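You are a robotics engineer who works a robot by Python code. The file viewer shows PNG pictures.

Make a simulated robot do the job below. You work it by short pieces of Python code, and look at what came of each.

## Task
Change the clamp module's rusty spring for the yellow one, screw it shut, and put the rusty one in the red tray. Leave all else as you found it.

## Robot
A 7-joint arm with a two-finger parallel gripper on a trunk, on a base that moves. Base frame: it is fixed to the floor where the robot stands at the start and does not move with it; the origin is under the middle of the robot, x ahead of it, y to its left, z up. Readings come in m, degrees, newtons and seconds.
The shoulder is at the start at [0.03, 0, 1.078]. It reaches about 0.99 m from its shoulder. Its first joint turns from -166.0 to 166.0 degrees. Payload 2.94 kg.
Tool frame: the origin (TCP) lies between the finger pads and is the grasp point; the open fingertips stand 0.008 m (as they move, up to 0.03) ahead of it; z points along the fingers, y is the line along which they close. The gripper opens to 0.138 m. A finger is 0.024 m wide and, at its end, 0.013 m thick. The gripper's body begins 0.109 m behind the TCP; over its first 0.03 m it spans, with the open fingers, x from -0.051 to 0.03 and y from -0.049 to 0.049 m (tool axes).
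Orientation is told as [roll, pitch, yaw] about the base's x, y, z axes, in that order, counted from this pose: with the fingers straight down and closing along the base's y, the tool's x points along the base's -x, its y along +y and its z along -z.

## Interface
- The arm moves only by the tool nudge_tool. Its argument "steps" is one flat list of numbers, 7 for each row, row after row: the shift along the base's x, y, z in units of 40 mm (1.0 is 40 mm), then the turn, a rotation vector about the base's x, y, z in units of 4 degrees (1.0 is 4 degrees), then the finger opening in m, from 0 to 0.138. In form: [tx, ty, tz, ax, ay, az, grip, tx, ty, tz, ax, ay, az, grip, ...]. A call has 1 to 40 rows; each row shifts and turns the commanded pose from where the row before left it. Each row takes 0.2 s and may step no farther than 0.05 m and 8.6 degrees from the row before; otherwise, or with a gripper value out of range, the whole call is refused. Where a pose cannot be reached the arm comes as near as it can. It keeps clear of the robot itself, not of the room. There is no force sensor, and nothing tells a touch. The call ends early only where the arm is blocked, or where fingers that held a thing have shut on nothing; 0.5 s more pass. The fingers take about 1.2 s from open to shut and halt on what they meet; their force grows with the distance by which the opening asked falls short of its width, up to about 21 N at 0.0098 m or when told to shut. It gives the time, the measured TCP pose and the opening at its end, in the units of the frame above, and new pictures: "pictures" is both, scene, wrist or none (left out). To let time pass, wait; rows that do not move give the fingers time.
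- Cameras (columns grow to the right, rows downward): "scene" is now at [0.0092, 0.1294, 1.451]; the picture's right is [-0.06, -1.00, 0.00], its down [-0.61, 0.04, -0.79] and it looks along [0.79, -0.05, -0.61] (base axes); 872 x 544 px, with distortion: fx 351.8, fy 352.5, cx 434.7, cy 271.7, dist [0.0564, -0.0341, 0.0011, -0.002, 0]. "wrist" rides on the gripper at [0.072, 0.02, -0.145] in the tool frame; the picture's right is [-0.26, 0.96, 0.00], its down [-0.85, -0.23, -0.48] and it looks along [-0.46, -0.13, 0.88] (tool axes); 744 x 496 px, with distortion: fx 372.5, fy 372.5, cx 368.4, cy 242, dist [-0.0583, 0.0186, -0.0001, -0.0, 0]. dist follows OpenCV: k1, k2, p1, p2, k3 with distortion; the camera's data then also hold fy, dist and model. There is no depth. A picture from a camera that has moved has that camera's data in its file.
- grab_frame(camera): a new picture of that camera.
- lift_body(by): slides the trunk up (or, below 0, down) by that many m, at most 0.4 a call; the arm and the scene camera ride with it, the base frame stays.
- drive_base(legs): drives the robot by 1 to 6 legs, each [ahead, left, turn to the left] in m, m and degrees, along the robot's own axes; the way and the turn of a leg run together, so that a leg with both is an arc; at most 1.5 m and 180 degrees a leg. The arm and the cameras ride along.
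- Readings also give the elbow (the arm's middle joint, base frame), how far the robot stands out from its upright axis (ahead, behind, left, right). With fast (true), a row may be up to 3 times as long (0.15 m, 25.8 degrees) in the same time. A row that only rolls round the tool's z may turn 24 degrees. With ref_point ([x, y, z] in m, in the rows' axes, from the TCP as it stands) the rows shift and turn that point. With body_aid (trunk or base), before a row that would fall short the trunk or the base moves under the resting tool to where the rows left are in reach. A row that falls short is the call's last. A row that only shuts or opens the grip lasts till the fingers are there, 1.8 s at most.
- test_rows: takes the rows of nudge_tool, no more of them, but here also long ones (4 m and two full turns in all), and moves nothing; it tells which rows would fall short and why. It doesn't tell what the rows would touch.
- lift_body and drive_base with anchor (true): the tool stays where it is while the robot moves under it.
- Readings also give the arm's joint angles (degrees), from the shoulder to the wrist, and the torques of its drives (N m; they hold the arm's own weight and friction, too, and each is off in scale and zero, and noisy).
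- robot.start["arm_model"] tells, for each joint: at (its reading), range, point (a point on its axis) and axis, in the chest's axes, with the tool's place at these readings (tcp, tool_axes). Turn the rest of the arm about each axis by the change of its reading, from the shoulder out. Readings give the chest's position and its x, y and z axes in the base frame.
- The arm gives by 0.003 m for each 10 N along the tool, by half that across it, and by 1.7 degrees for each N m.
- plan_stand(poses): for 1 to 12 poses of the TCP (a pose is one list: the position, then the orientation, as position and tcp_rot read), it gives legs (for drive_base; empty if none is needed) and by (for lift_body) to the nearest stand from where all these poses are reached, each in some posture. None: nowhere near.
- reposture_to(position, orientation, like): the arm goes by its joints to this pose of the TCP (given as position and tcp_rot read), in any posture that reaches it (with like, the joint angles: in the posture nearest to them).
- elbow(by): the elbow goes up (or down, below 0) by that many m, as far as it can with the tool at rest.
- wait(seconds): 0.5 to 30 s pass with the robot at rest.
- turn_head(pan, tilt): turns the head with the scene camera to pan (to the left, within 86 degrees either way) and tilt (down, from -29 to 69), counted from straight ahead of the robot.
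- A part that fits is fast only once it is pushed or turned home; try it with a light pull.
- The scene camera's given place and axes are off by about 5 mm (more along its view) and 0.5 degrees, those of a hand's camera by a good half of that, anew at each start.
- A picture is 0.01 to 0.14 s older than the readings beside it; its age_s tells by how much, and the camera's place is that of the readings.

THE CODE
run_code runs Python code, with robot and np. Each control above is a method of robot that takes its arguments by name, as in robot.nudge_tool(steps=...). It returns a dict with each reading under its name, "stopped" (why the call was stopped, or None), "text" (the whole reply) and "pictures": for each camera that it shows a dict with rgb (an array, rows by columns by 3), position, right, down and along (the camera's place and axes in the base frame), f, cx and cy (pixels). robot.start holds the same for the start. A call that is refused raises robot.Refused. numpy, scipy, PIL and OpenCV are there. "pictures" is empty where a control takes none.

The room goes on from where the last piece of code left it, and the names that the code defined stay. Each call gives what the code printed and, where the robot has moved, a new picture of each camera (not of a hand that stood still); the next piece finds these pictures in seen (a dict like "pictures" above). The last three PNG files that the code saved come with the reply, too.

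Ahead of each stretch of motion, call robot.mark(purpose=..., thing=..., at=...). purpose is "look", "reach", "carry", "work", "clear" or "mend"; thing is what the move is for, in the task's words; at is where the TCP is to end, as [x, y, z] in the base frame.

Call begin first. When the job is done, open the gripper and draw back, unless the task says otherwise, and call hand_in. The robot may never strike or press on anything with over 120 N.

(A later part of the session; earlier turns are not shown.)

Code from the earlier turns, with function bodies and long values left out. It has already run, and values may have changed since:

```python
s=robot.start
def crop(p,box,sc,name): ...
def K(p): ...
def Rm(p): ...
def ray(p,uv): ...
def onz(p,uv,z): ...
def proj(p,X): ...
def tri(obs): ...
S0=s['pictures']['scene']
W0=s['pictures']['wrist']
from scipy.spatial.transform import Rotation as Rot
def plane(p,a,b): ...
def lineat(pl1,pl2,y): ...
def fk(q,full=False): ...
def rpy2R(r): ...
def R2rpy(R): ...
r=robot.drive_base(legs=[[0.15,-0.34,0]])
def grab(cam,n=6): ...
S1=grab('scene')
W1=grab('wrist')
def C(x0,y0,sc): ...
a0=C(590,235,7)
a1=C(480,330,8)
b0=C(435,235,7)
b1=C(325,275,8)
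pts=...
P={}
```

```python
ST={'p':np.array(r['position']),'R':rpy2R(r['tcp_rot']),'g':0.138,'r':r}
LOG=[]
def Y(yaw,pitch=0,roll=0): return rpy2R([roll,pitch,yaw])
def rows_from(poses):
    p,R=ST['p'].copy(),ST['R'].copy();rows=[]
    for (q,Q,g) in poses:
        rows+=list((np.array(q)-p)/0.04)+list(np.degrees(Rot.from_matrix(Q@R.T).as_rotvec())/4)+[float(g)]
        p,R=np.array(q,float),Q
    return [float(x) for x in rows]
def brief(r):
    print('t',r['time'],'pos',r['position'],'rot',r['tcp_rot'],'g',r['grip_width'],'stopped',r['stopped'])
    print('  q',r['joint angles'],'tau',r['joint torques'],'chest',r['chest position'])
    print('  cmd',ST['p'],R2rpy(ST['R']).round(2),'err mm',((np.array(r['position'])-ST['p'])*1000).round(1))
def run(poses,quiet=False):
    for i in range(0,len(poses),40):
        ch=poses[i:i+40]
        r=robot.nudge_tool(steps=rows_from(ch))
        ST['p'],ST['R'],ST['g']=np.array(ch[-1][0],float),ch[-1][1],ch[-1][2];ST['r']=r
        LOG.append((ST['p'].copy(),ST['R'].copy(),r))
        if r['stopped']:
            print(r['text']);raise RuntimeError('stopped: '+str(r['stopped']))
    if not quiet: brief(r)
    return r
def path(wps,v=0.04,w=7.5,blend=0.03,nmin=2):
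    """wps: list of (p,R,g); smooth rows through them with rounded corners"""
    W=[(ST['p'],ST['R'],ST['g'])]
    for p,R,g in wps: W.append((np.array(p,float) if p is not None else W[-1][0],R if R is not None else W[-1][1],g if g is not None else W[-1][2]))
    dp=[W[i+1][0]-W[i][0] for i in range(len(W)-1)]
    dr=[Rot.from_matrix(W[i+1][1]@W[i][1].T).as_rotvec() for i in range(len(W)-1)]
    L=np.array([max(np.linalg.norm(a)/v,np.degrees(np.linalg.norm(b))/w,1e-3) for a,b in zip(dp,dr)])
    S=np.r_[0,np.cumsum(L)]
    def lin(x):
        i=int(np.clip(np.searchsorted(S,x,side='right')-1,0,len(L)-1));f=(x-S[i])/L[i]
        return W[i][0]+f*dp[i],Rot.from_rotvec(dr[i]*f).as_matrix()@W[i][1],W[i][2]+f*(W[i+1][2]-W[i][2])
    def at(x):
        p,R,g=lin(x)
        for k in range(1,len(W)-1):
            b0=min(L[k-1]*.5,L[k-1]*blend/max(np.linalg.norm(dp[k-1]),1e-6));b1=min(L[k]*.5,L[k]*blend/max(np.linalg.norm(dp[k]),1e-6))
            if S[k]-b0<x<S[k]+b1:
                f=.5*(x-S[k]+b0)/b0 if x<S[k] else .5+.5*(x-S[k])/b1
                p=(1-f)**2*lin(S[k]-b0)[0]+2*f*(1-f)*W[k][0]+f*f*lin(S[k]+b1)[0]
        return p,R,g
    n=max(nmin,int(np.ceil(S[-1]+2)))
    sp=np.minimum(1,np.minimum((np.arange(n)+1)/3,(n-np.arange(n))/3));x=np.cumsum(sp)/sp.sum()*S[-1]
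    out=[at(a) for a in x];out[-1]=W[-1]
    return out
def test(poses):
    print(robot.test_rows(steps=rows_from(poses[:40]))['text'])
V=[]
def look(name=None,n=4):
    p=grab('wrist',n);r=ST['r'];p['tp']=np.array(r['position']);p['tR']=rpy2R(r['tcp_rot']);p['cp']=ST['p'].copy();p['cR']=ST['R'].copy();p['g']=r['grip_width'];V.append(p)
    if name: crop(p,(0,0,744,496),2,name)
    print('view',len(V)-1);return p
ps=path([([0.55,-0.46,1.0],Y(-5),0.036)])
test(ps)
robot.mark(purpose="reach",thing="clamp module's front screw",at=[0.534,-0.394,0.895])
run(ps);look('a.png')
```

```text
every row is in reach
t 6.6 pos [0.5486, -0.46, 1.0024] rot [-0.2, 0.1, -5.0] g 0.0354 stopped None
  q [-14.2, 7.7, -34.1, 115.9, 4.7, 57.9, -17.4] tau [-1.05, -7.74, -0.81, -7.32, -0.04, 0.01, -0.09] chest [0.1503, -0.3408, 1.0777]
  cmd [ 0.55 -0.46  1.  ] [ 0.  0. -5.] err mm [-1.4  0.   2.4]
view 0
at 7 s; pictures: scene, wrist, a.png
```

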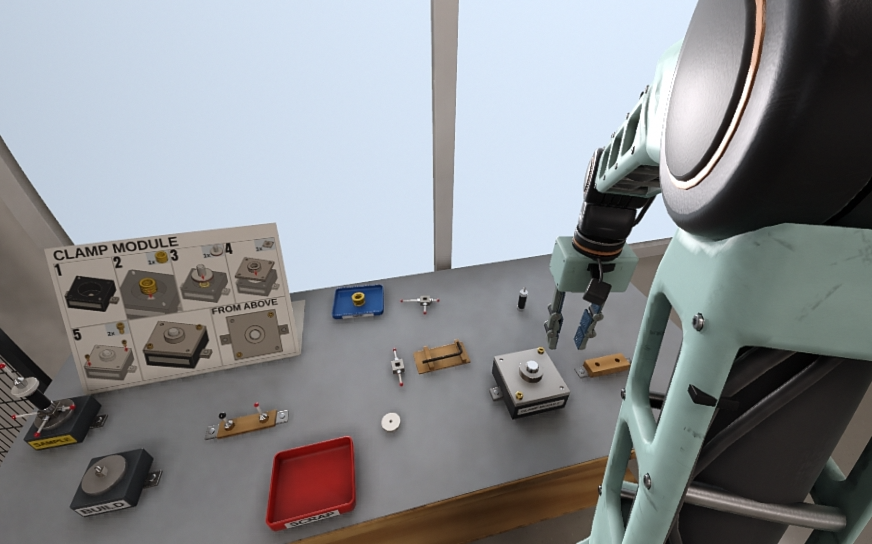

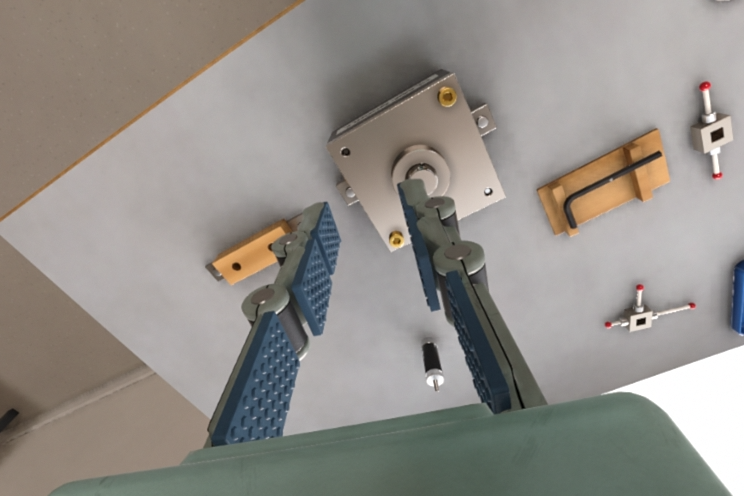

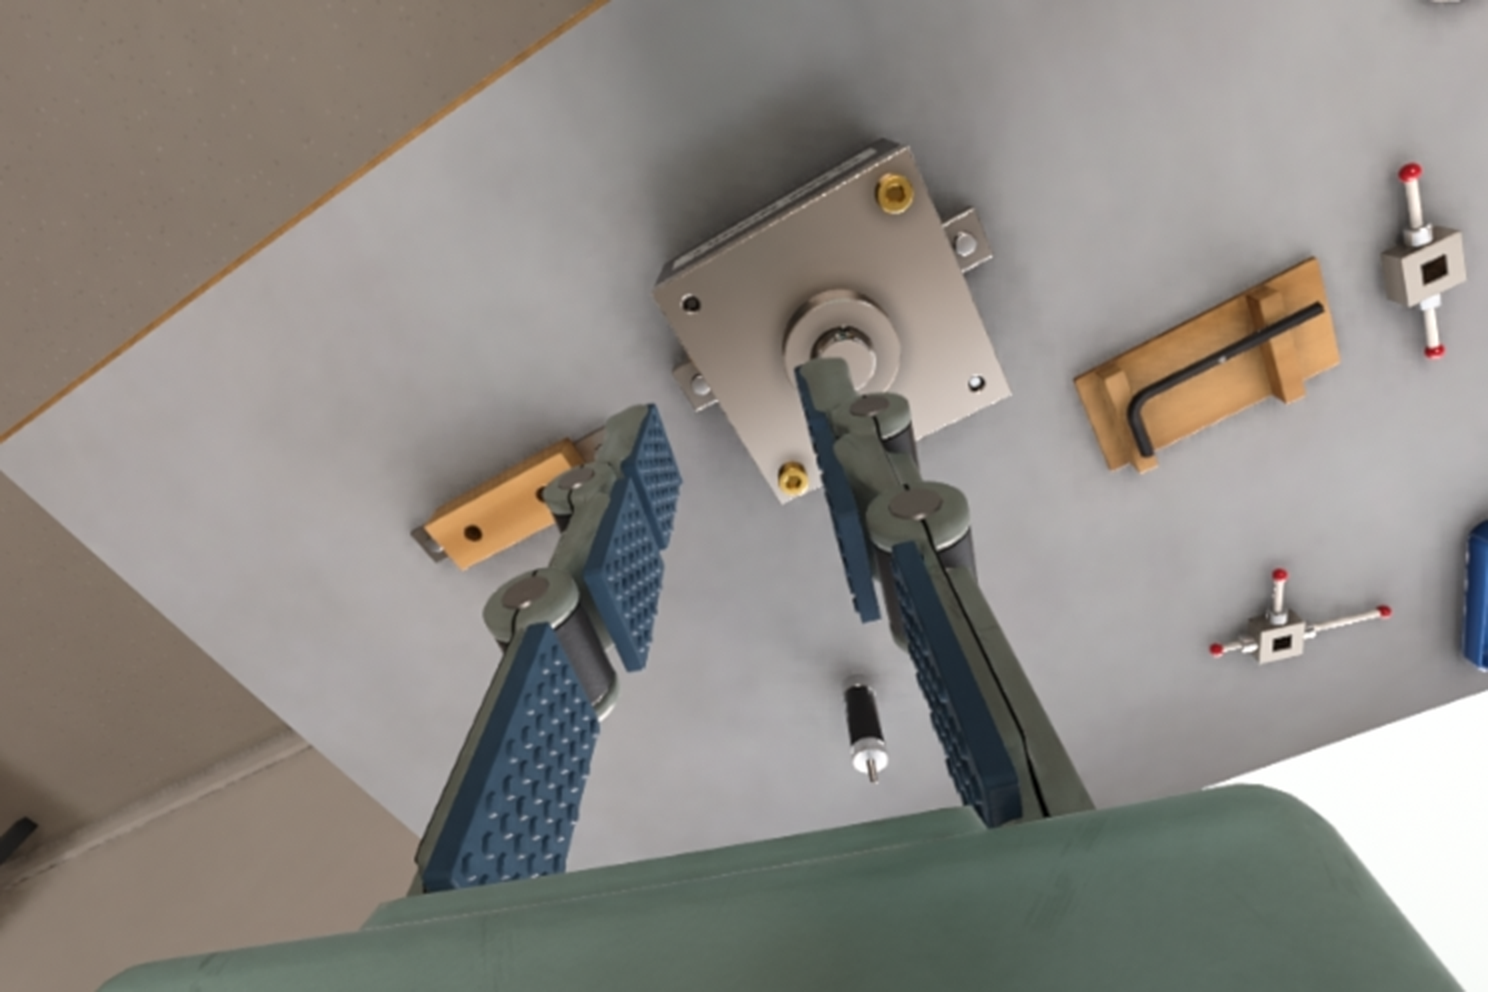

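```python
p=V[0]
print({k:v for k,v in p.items() if k!='rgb'})
print('cam in tool',p['tR'].T@(p['position']-p['tp']));print(p['tR'].T@Rm(p))
crop(p,(320,60,520,260),6,'a.png')
crop(p,(530,115,680,245),8,'b.png')
crop(p,(290,165,450,285),8,'c.png')
```

```text
{'position': array([ 0.4786, -0.4335,  1.146 ]), 'right': array([ 0.3451,  0.9386, -0.0053]), 'down': array([ 0.8266, -0.3012,  0.4754]), 'along': array([ 0.4445, -0.1685, -0.8797]), 'f': 372.5, 'cx': 368.4, 'cy': 242.0, 'fy': 372.5, 'dist': array([-0.0583,  0.0186, -0.0001, -0.    ,  0.    ]), 'model': 'radial', 'age_s': 0.048, 'tp': array([ 0.5486, -0.46  ,  1.0024]), 'tR': array([[-0.9962,  0.0871, -0.002 ],
       [ 0.0872,  0.9962, -0.0033],
       [ 0.0017, -0.0035, -1.    ]]), 'cp': array([ 0.55, -0.46,  1.  ]), 'cR': array([[-0.9962,  0.0872,  0.    ],
       [ 0.0872,  0.9962,  0.    ],
       [ 0.    ,  0.    , -1.    ]]), 'g': 0.0354}
cam in tool [ 0.0723  0.0198 -0.1435]
[[-0.262  -0.8489 -0.4591]
 [ 0.9651 -0.2297 -0.126 ]
 [ 0.0015 -0.4761  0.8794]]
at 7 s; pictures: a.png, b.png, c.png
```

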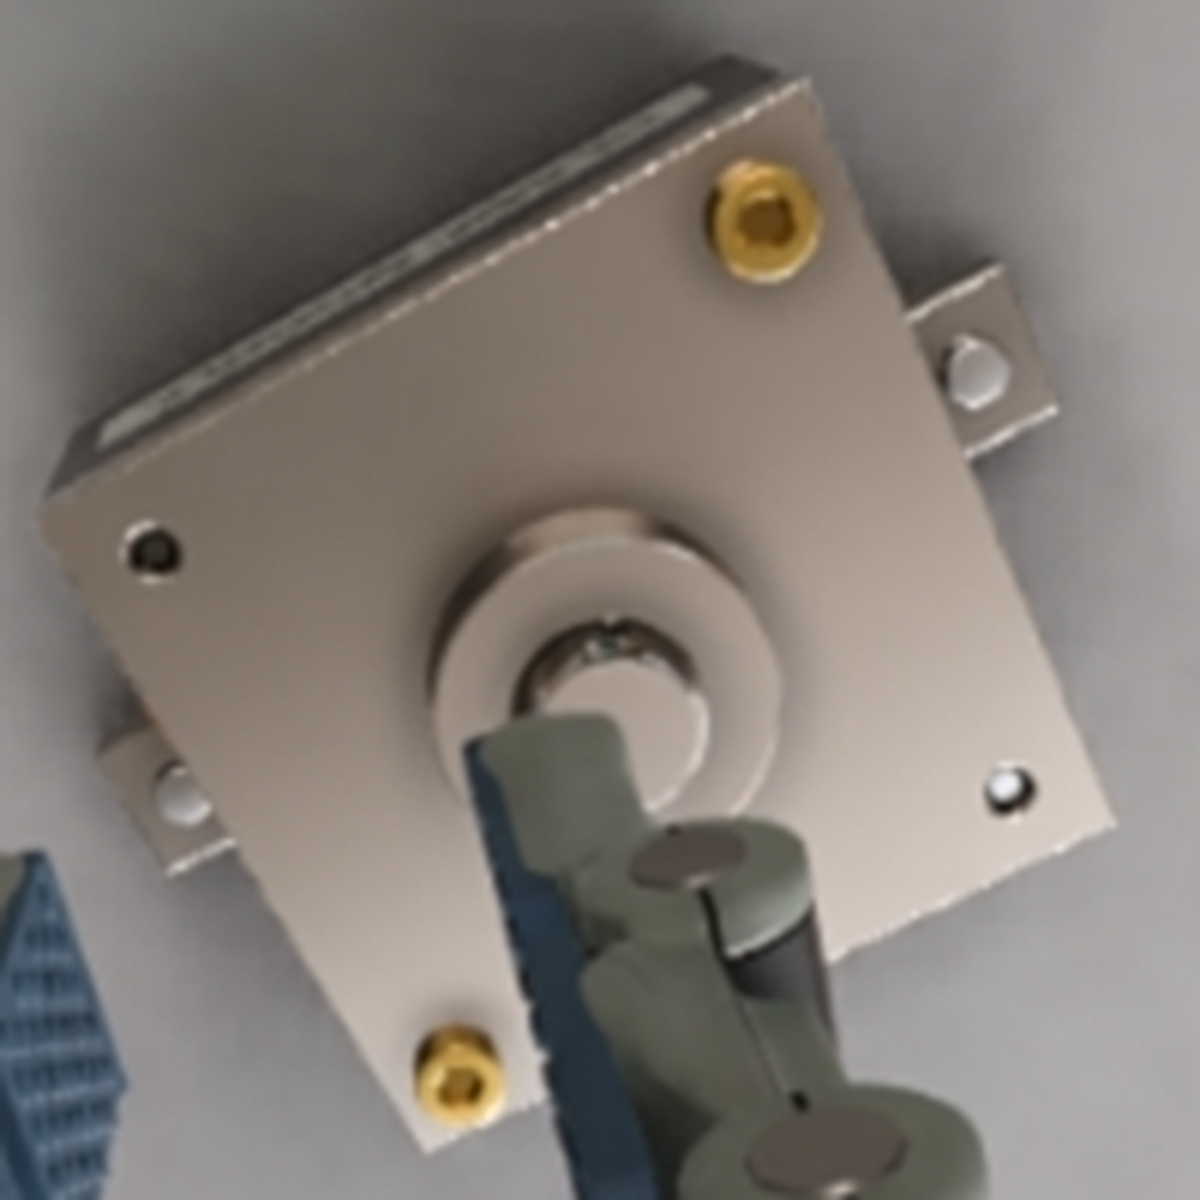

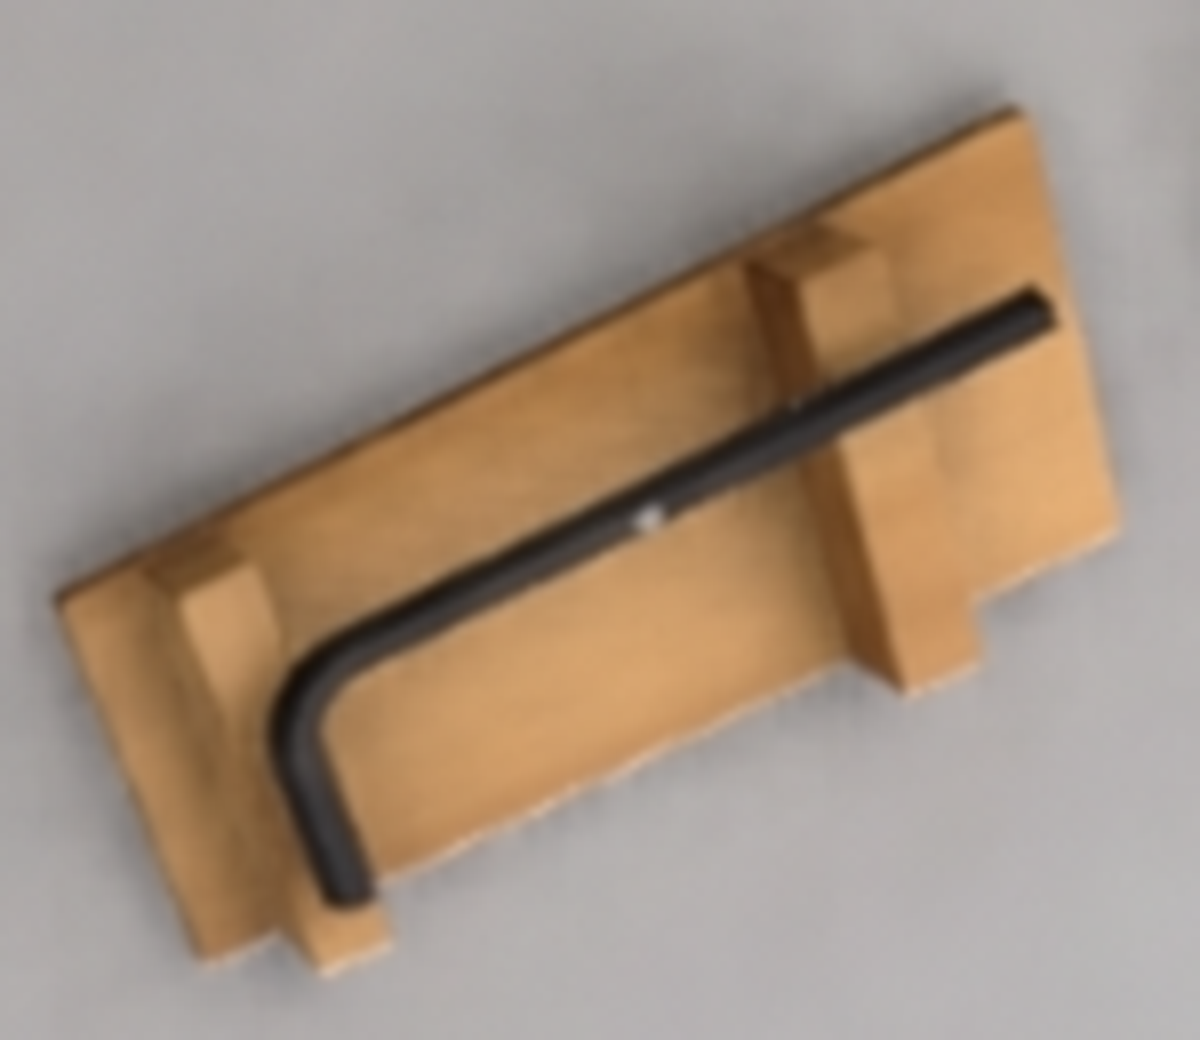

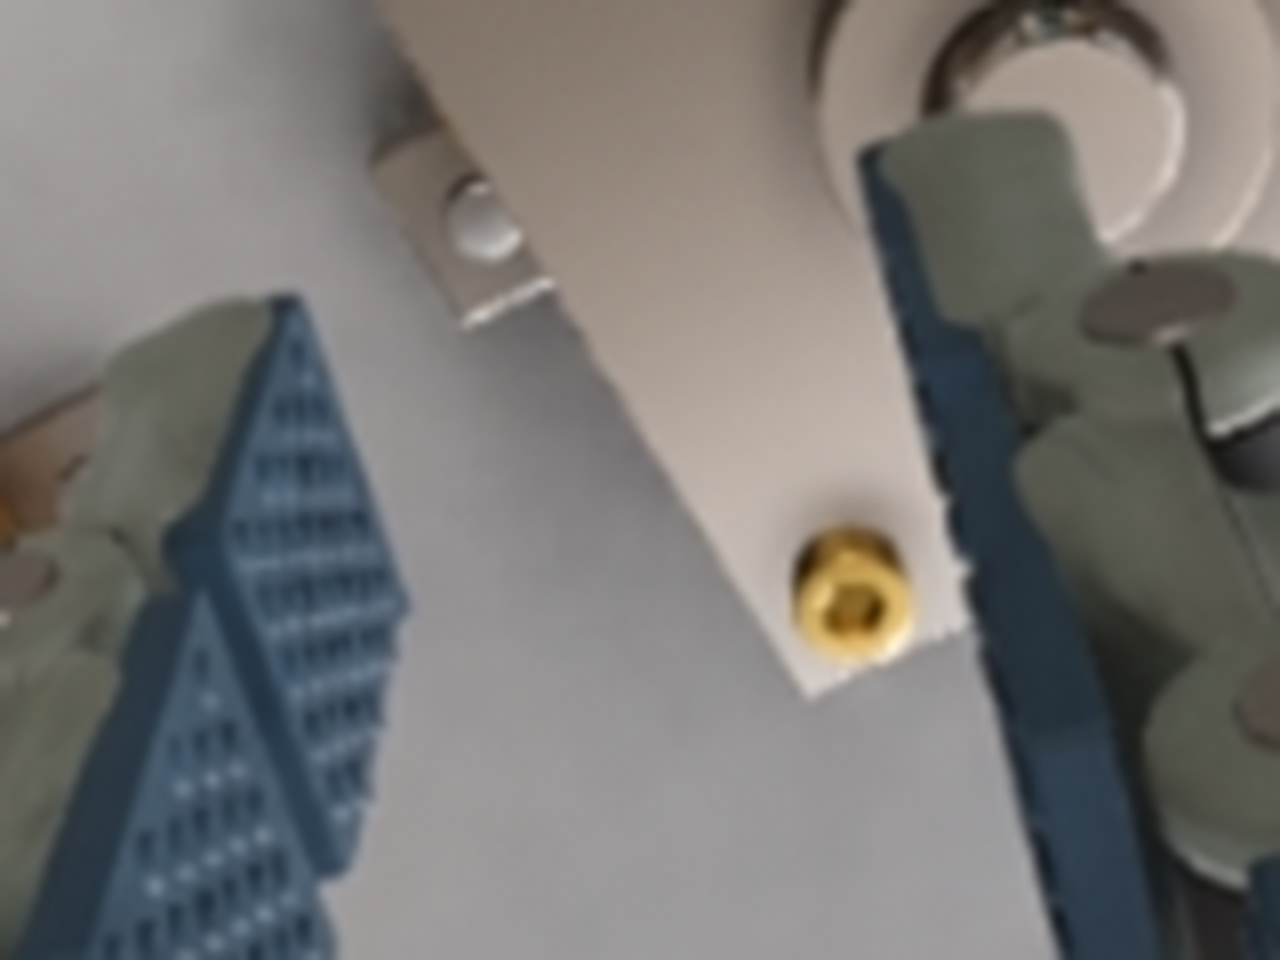

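```python
for w,pp,rr in [(W0,s['position'],s['tcp_rot']),(W1,[0.219, -0.6626, 1.0362],[0.8, 3.6, -0.5]),(V[0],V[0]['tp'],[-0.2,0.1,-5])]:
    R=rpy2R(rr);print(R.T@(w['position']-pp), (Rm(w).T@(np.array(pp)-w['position'])), Rot.from_matrix(R.T@Rm(w)).as_rotvec(degrees=True))
c=C(290,165,8);p=V[0]
def intool(p,uv,axis,val):
    o,d=ray(p,uv);o=p['tR'].T@(o-p['tp']);d=p['tR'].T@d;return o+d*(val-o[axis])/d[axis]
print('L tip near',intool(p,c(298,295),1,-0.0177),'L tip far',intool(p,c(410,603),1,-0.0177))
print('L tip near',intool(p,c(298,295),0,0.012),'L tip far',intool(p,c(410,603),0,-0.012),'R near',intool(p,c(858,152),0,0.012))
print('L base near',intool(p,c(222,535),0,0.012),'far',intool(p,c(350,865),0,-0.012))
a=C(320,60,6)
for n,uv,z in [('A',a(767,222),.871),('B',a(461,1085),.871),('pinR',a(153,551),.863),('pinL',a(1010,790),.863),('cFL',a(808,80),.863),('cFR',a(37,513),.863),('cBR',a(428,1157),.863),('cBL',a(1117,824),.863)]:
    print(n,onz(p,uv,z))
print(np.linalg.norm(onz(p,a(714,222),.871)-onz(p,a(821,222),.871)))
```

```text
[ 0.0718  0.0174 -0.1438] [ 0.0018 -0.0036  0.1617] [-19.969  -26.0137 102.6892]
[ 0.0737  0.019  -0.1445] [ 0.0009 -0.002   0.1633] [-19.958  -26.0526 102.6591]
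[ 0.0723  0.0198 -0.1435] [ 0.0001 -0.0024  0.1619] [-19.8243 -26.0857 102.7283]
L tip near [ 0.0118 -0.0177  0.0235] L tip far [-0.0107 -0.0177  0.0249]
L tip near [ 0.012  -0.0176  0.023 ] L tip far [-0.012  -0.0183  0.0275] R near [0.012 0.017 0.023]
L base near [ 0.012  -0.0183 -0.0086] far [-0.012  -0.0197 -0.0031]
A [ 0.528  -0.3945  0.871 ]
B [ 0.6241 -0.4636  0.871 ]
pinR [ 0.5414 -0.4773  0.863 ]
pinL [ 0.6108 -0.3809  0.863 ]
cFL [ 0.5158 -0.3848  0.863 ]
cFR [ 0.5318 -0.4893  0.863 ]
cBR [ 0.638  -0.4728  0.863 ]
cBL [ 0.6206 -0.3681  0.863 ]
0.012493233450315583
at 7 s; pictures: none, as the robot has not moved
```

```python
run(path([([0.538,-0.415,0.96],Y(-85),0.036)],w=8.3));look('a.png')
run(path([([0.530,-0.394,0.925],Y(-165),0.036)],w=8.3));look('b.png')
```

```text
t 9.4 pos [0.539, -0.4142, 0.9591] rot [-0.1, -0.2, -85.0] g 0.0354 stopped None
  q [-28.1, 9.0, -42.0, 123.3, 7.5, 50.3, 66.4] tau [-0.67, -6.67, -1.06, -6.97, -0.05, 0.13, -0.03] chest [0.1504, -0.3408, 1.0775]
  cmd [ 0.538 -0.415  0.96 ] [  0.   0. -85.] err mm [ 1.   0.8 -0.9]
view 1
t 12.0 pos [0.5304, -0.3938, 0.9241] rot [0.1, -0.1, -165.0] g 0.0354 stopped None
  q [-38.7, 13.8, -51.3, 127.8, 15.2, 44.5, 141.9] tau [-0.89, -6.19, -1.63, -6.73, -0.03, 0.12, -0.02] chest [0.1504, -0.3408, 1.0774]
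  cmd [ 0.53  -0.394  0.925] [   0.    0. -165.] err mm [ 0.4  0.2 -0.9]
view 2
at 12 s; pictures: scene, wrist, a.png, b.png
```

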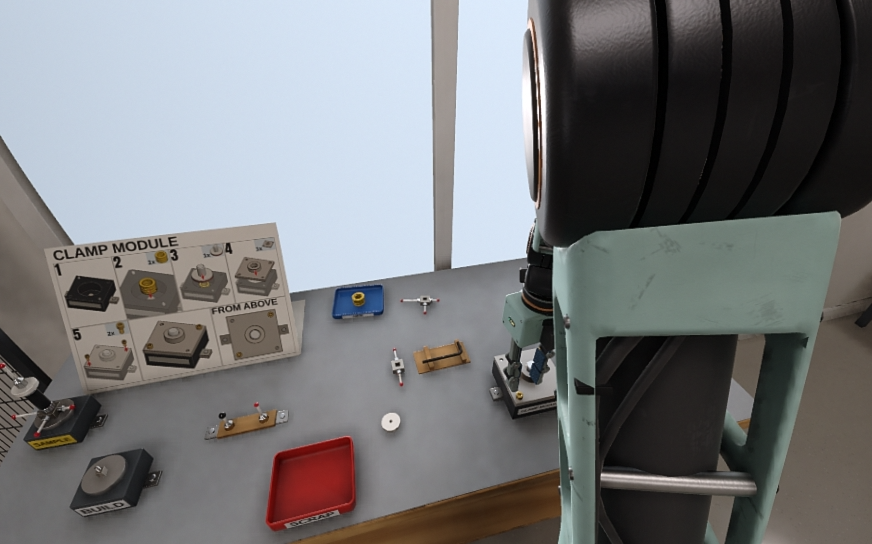

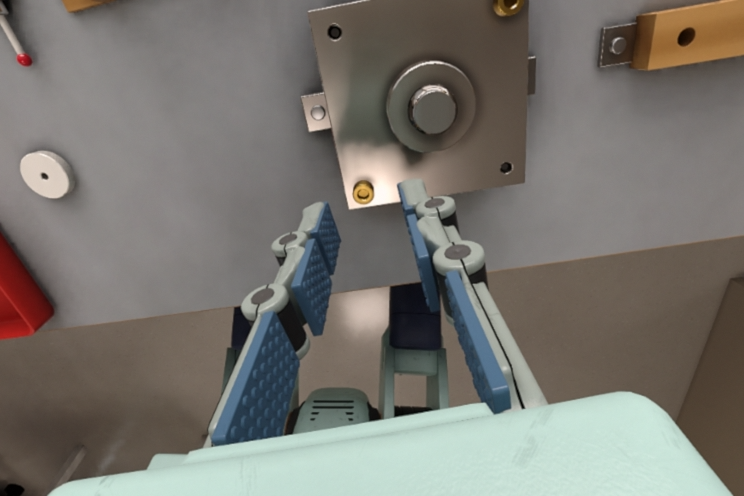

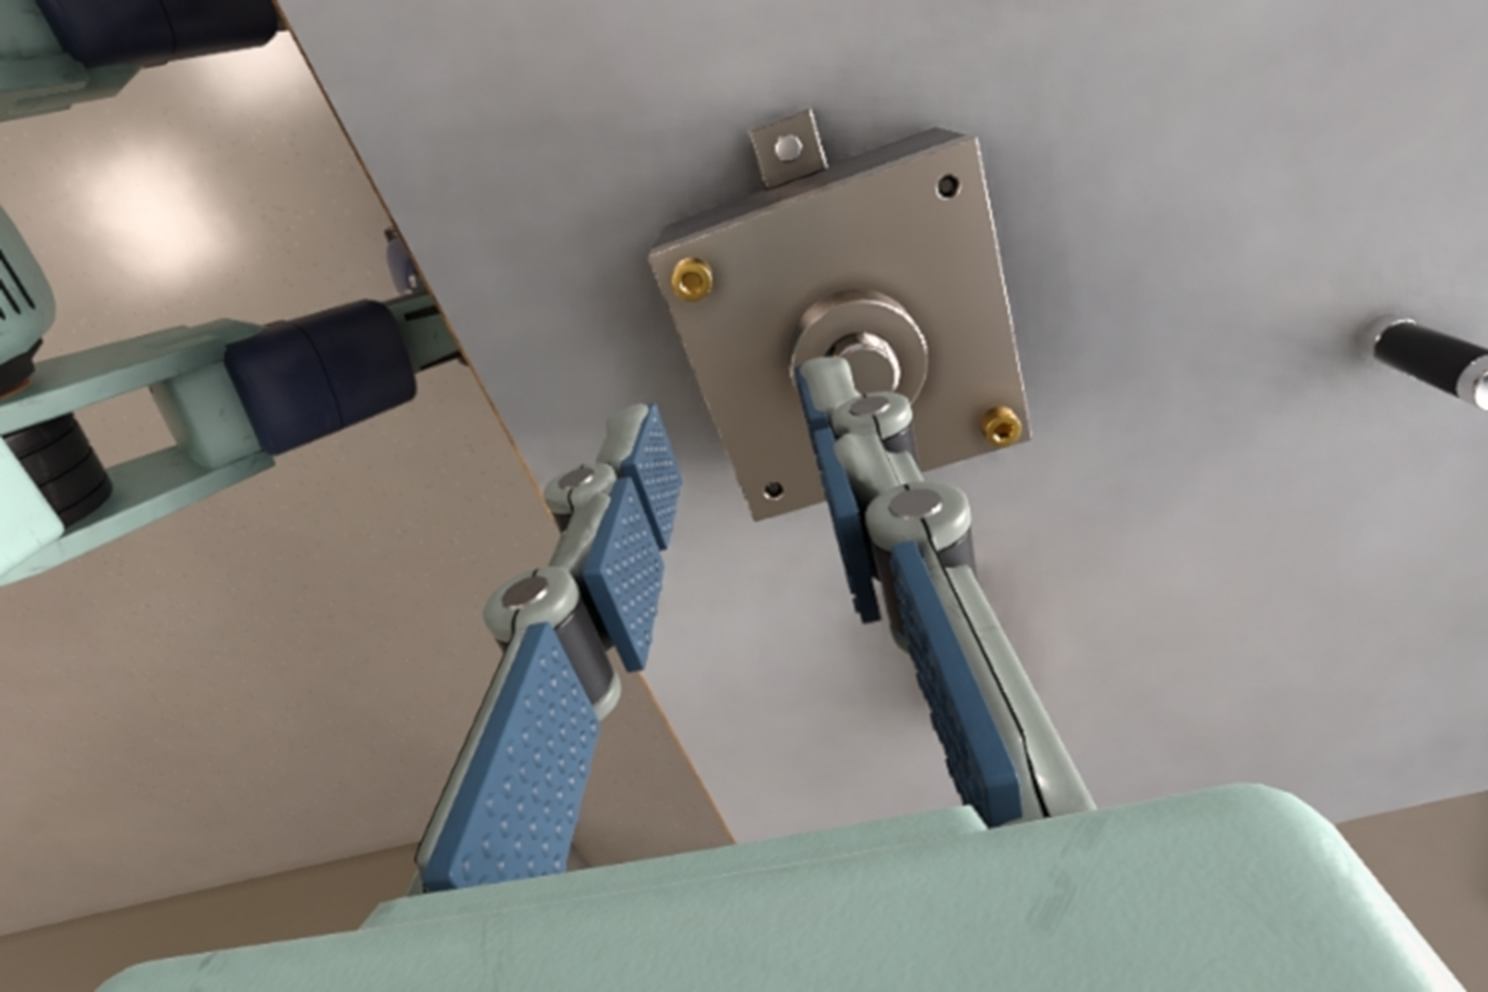

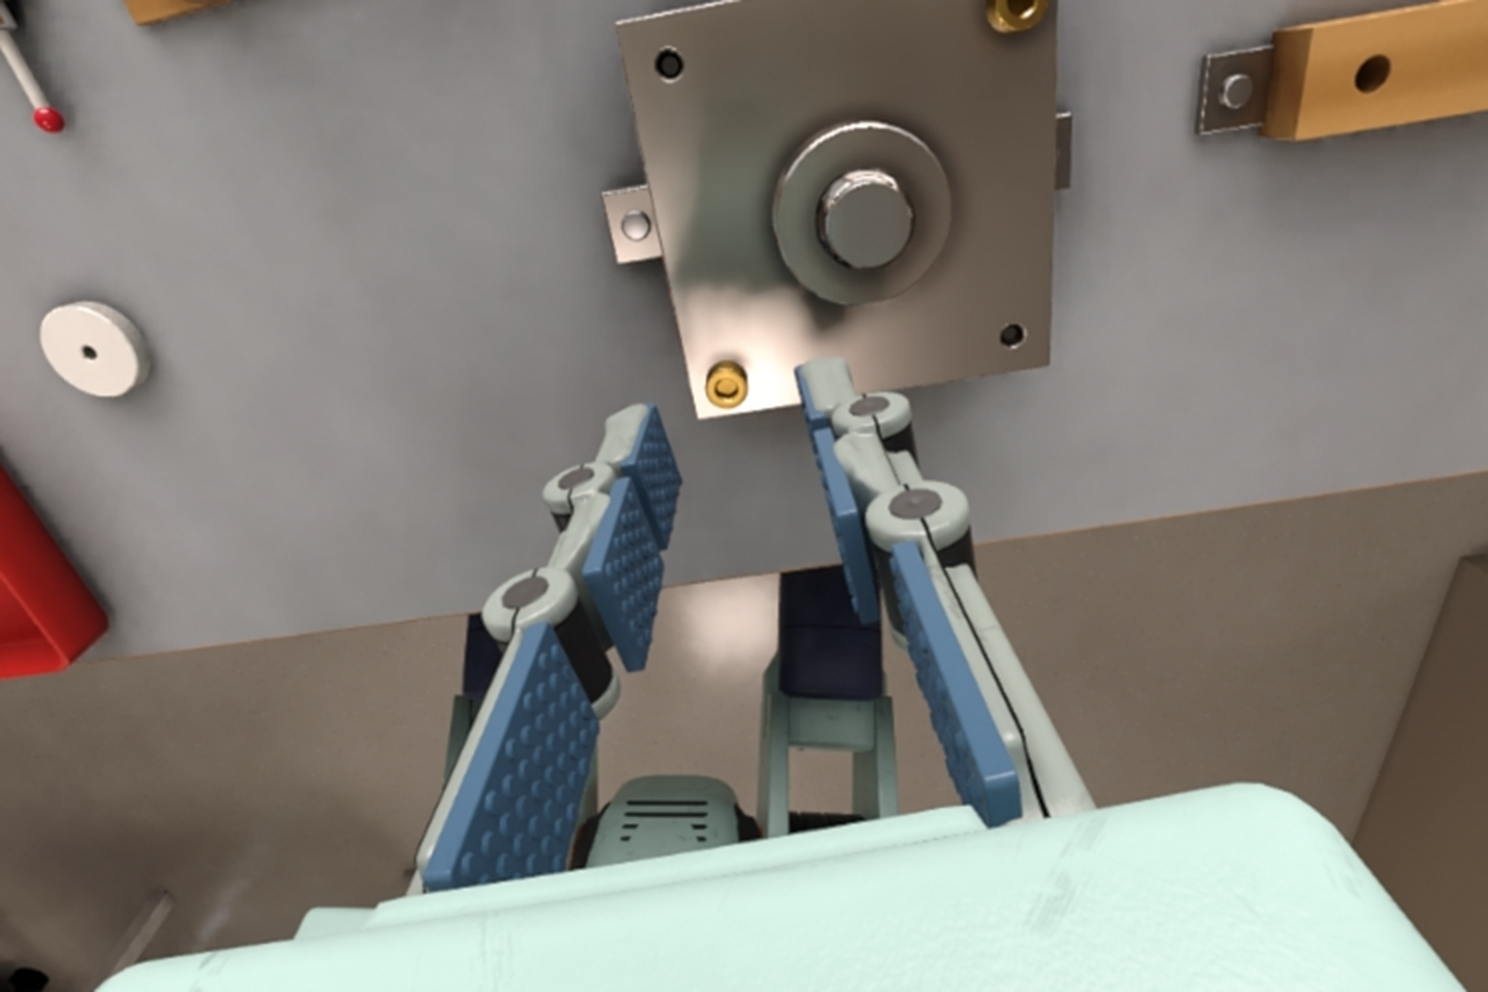

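```python
crop(V[1],(315,50,535,270),6,'a.png')
crop(V[2],(295,0,545,220),6,'b.png')
crop(V[2],(340,170,390,215),20,'c.png')
for v in V: print(v['cR'].T@(v['position']-v['cp']),Rot.from_matrix(v['cR'].T@Rm(v)).as_rotvec(degrees=True))
```

```text
[ 0.0734  0.0202 -0.146 ] [-19.594  -26.1917 102.6815]
[ 0.0718  0.0203 -0.1443] [-20.0172 -26.2873 102.7357]
[ 0.0718  0.02   -0.1436] [-20.0336 -25.8305 102.7957]
at 12 s; pictures: a.png, b.png, c.png
```

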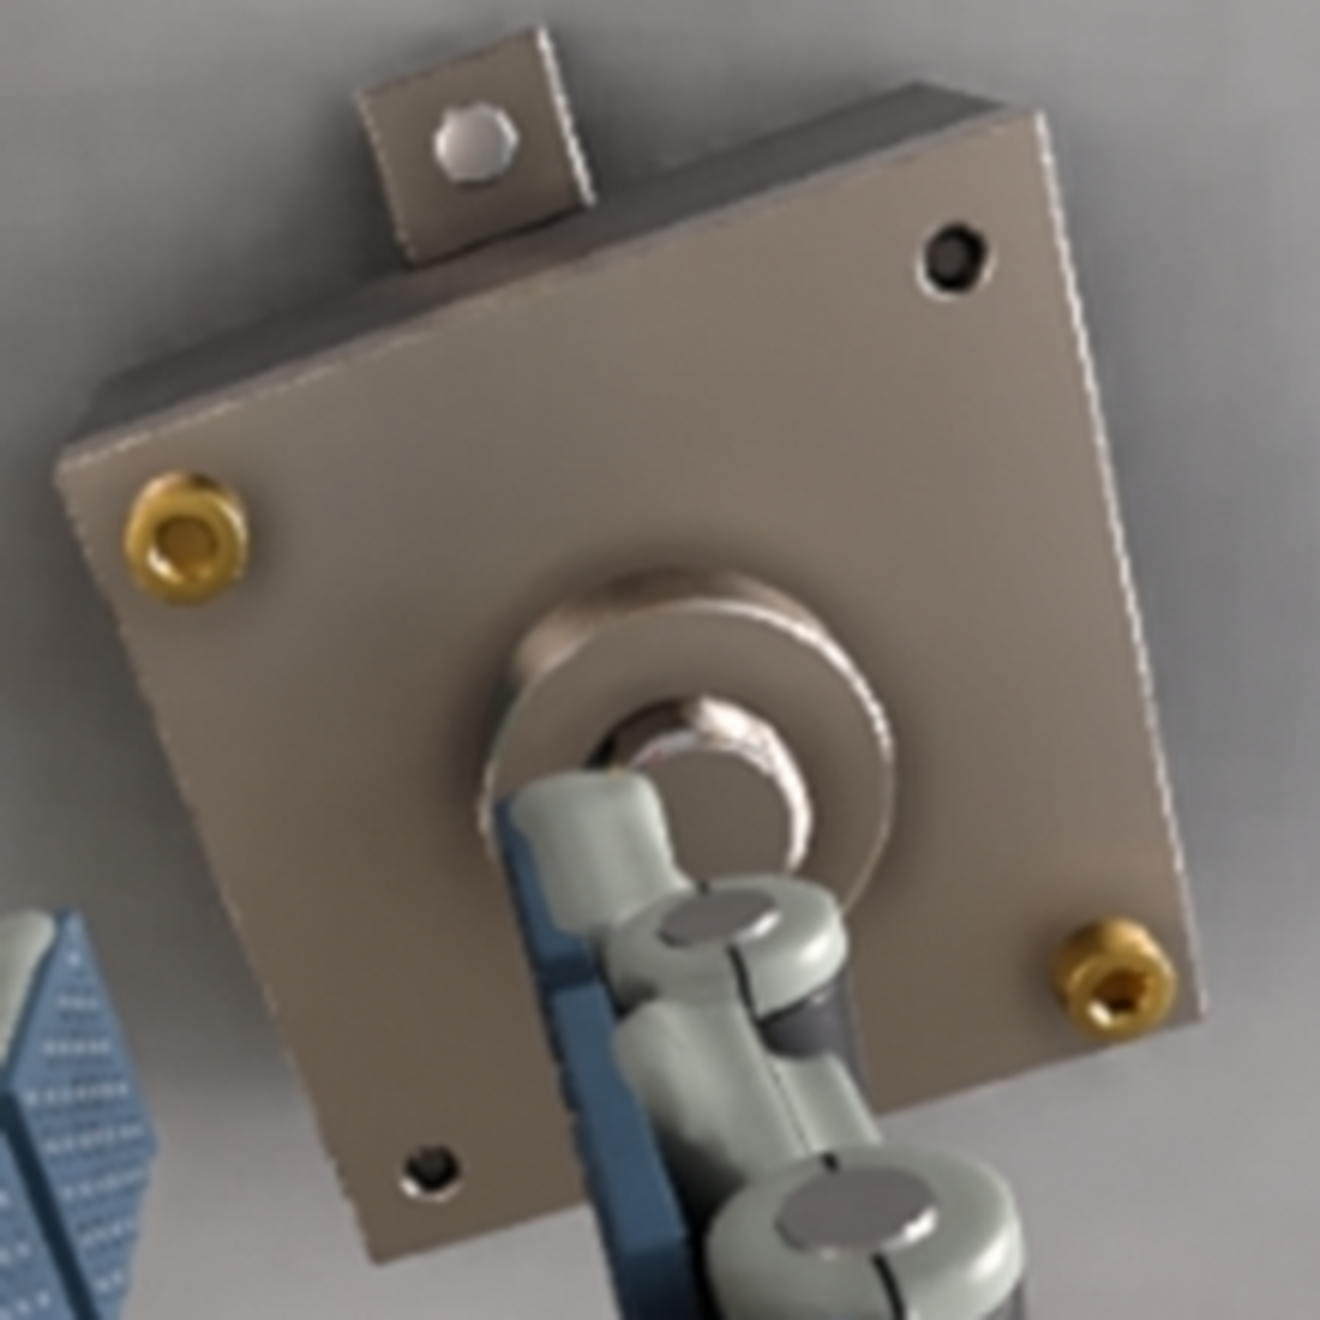

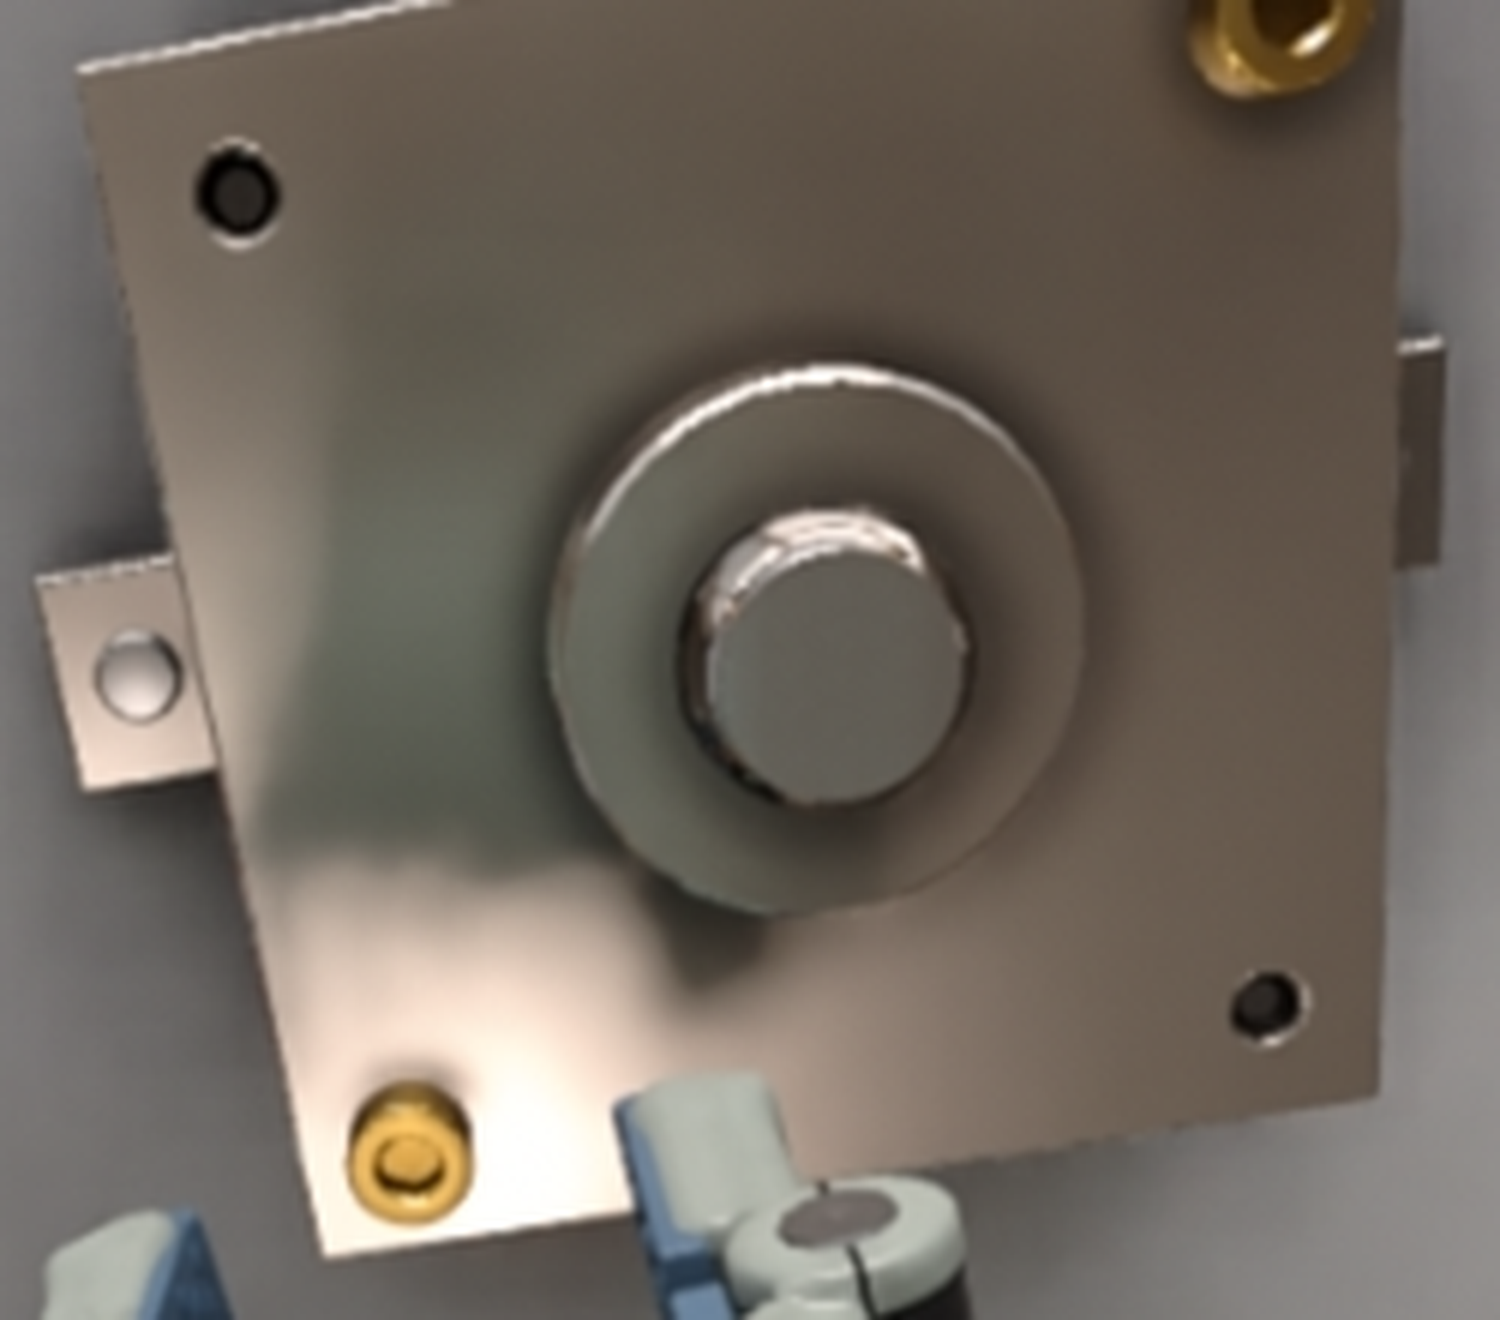

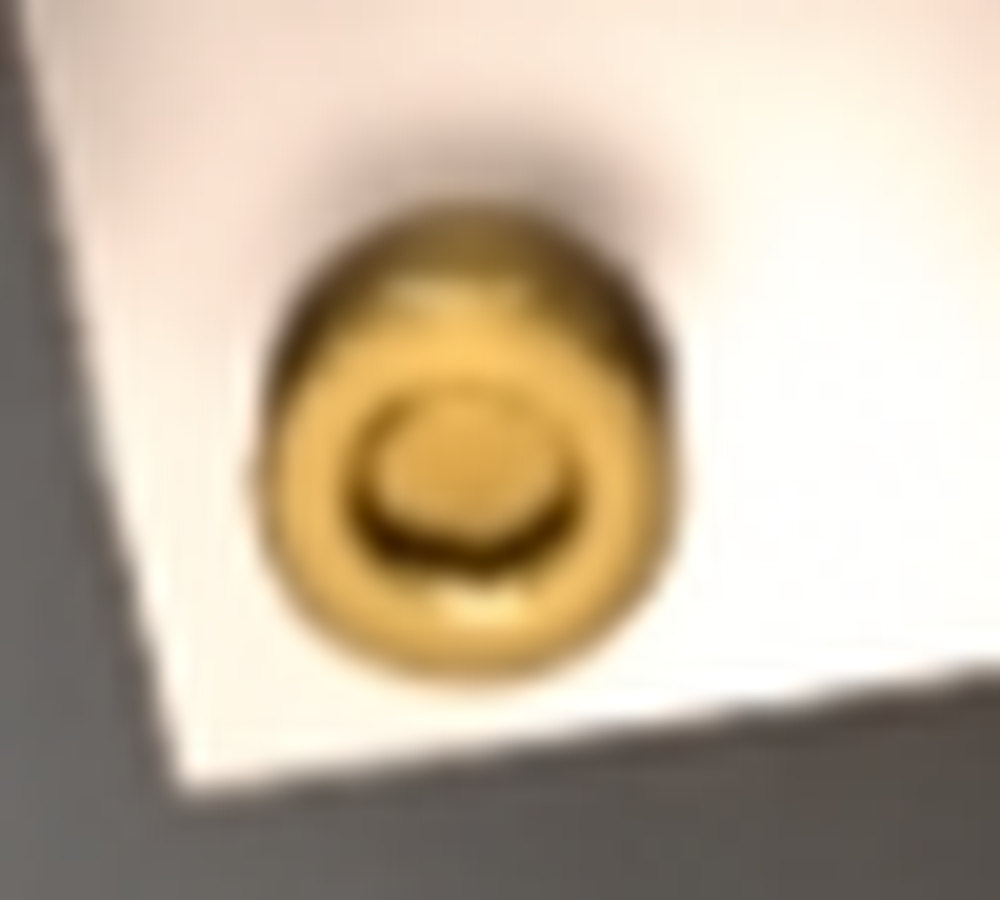

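```python
from scipy.optimize import least_squares
a=C(320,60,6);b=C(315,50,6);c=C(295,0,6);f2=C(0,0,2)
OBS={0:{'A':a(767,222),'B':a(461,1085),'pinR':a(153,551),'pinL':a(1010,790),'cFL':a(809,79),'cFR':a(36,511),'cBR':a(428,1157),'cBL':a(1118,824),'tL1':a(1002,262),'tL2':a(1058,411),'tR1':a(97,755),'tR2':a(168,878),'ball':f2(1410,172)},
1:{'A':b(186,545),'B':b(1117,990),'pinR':b(431,1172),'pinL':b(954,261),'cFL':b(55,465),'cFR':b(374,1264),'cBR':b(1209,1017),'cBL':b(1044,106),'tL1':b(353,92),'tL2':b(546,24)},
2:{'A':c(411,1163),'pinR':c(1269,1008),'pinL':c(238,193),'cFL':c(323,1261),'cFR':c(1379,1094),'cBL':c(77,65),'tL1':c(83,795),'tL2':c(35,577),'tR1':c(1439,565),'tR2':c(1446,336),'ball':f2(48,119)}}
def modpts(m):
    cx,cy,yaw,z,h,sc,pn,hh=m[:8];R=Rot.from_euler('z',yaw,degrees=True).as_matrix()
    L={'A':(-sc,sc,hh),'B':(sc,-sc,hh),'pinR':(-pn,-pn,0),'pinL':(pn,pn,0),'cFL':(-h,h,-.0003),'cFR':(-h,-h,-.0003),'cBR':(h,-h,-.0003),'cBL':(h,h,-.0003)}
    return {k:R@np.array(v)+[cx,cy,z] for k,v in L.items()}
CAM0=np.array([0.072,0.020,-0.1447]);CR0=Rot.from_rotvec([-19.9,-26.07,102.7],degrees=True).as_matrix()
def camof(v,cam,d=np.zeros(6)):
    R=Rot.from_rotvec(d[3:]).as_matrix()@v['cR'];p=v['cp']+d[:3]
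    Rc=R@Rot.from_rotvec(cam[3:6]).as_matrix()@CR0
    o=dict(v);o['position']=p+R@(CAM0+cam[:3]);o['right'],o['down'],o['along']=Rc.T;o['tp']=p;o['tR']=R;return o
FREE={'tL1':[.55,-.355,.81],'tL2':[.575,-.35,.81],'tR1':[.58,-.5,.81],'tR2':[.6,-.5,.81],'ball':[.61,-.17,.814]}
def ba(OBS,sp=0.0005,sr=0.12):
    ids=list(OBS);fk_=list(FREE)
    x0=np.r_[np.zeros(6),[.578,-.43,9,.86,.055,.043,.043,.008],np.concatenate([FREE[k] for k in fk_]),np.zeros(6*len(ids))]
    def un(x):
        pts=modpts(x[6:14]);pts.update({k:x[14+3*i:17+3*i] for i,k in enumerate(fk_)})
        return x[:6],x[6:14],pts,x[14+3*len(fk_):].reshape(-1,6)
    def res(x):
        cam,m,pts,D=un(x);o=[]
        for j,i in enumerate(ids):
            cc=camof(V[i],cam,D[j]);ks=list(OBS[i])
            o.append(((proj(cc,[pts[k] for k in ks])-np.array([OBS[i][k] for k in ks]))/.3).ravel())
        o+=[cam[:3]/.003,cam[3:]/np.radians(.35),(D[:,:3]/sp).ravel(),(D[:,3:]/np.radians(sr)).ravel()]
        return np.concatenate(o)
    so=least_squares(res,x0,x_scale='jac');cam,m,pts,D=un(so.x)
    sd=np.sqrt(np.diag(np.linalg.inv(so.jac.T@so.jac)))
    print('cost',so.cost,'n',len(so.fun),'cam',cam[:3]*1e3,np.degrees(cam[3:]),'sd',sd[:3]*1e3,np.degrees(sd[3:6]));print('mod',m,'sd',sd[6:14]);print(np.c_[D[:,:3]*1e3,np.degrees(D[:,3:])].round(2))
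    return cam,m,pts,D
CAM,MOD,PTS,D=ba(OBS)
for k in PTS: print(k,PTS[k])
c=C(290,165,8);p=camof(V[0],CAM)
print('L tip near',intool(p,c(298,295),1,-0.0177),'L tip far',intool(p,c(410,603),1,-0.0177))
for w in (.012,.011):print('L tip near',intool(p,c(298,295),0,w),'L tip far',intool(p,c(410,603),0,-w),'R near',intool(p,c(858,152),0,w))
```

```text
cost 38.12682347474946 n 92 cam [ 1.4551  0.9753 -0.005 ] [ 0.0055  0.1136 -0.0359] sd [1.0175 0.6073 2.9994] [0.0906 0.1455 0.335 ]
mod [ 0.577  -0.4268  9.2152  0.859   0.0537  0.0423  0.0424  0.007 ] sd [0.0004 0.0004 0.3437 0.0038 0.0005 0.0004 0.0004 0.0003]
[[-0.08 -0.08 -0.04 -0.01  0.18  0.13]
 [ 0.16  0.05 -0.14 -0.23  0.02 -0.01]
 [-0.08  0.03  0.18 -0.04 -0.07 -0.12]]
A [ 0.5285 -0.3918  0.866 ]
B [ 0.6256 -0.4618  0.866 ]
pinR [ 0.542  -0.4755  0.859 ]
pinL [ 0.6121 -0.3781  0.859 ]
cFL [ 0.5154 -0.3824  0.8587]
cFR [ 0.5326 -0.4885  0.8587]
cBR [ 0.6387 -0.4712  0.8587]
cBL [ 0.6215 -0.3652  0.8587]
tL1 [ 0.5534 -0.3544  0.815 ]
tL2 [ 0.5768 -0.351   0.8149]
tR1 [ 0.5781 -0.5024  0.816 ]
tR2 [ 0.6007 -0.499   0.816 ]
ball [ 0.602  -0.1718  0.8107]
L tip near [ 0.0109 -0.0177  0.0286] L tip far [-0.0125 -0.0177  0.0301]
L tip near [ 0.012  -0.017   0.0256] L tip far [-0.012  -0.0175  0.0291] R near [0.012  0.0183 0.0257]
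L tip near [ 0.011  -0.0177  0.0284] L tip far [-0.011  -0.017   0.0271] R near [0.011  0.0182 0.0285]
at 12 s; pictures: none, as the robot has not moved
```

```python
SA=PTS['A'][:2].copy();SB=PTS['B'][:2].copy()
run(path([([*SA,0.8905],Y(-180),0.024)],v=0.015))
p=look();crop(p,(300,160,440,270),9,'a.png')
```

```text
t 13.3 pos [0.5278, -0.3908, 0.8912] rot [0.0, -0.2, -179.8] g 0.0238 stopped None
  q [-39.0, 19.9, -52.5, 129.9, 24.4, 40.5, 148.7] tau [-0.95, -7.3, -2.1, -5.44, -0.05, -0.01, -0.01] chest [0.1503, -0.3408, 1.0774]
  cmd [ 0.5285 -0.3918  0.8905] [   0.    0. -180.] err mm [-0.7  1.   0.7]
view 3
at 13 s; pictures: scene, wrist, a.png
```

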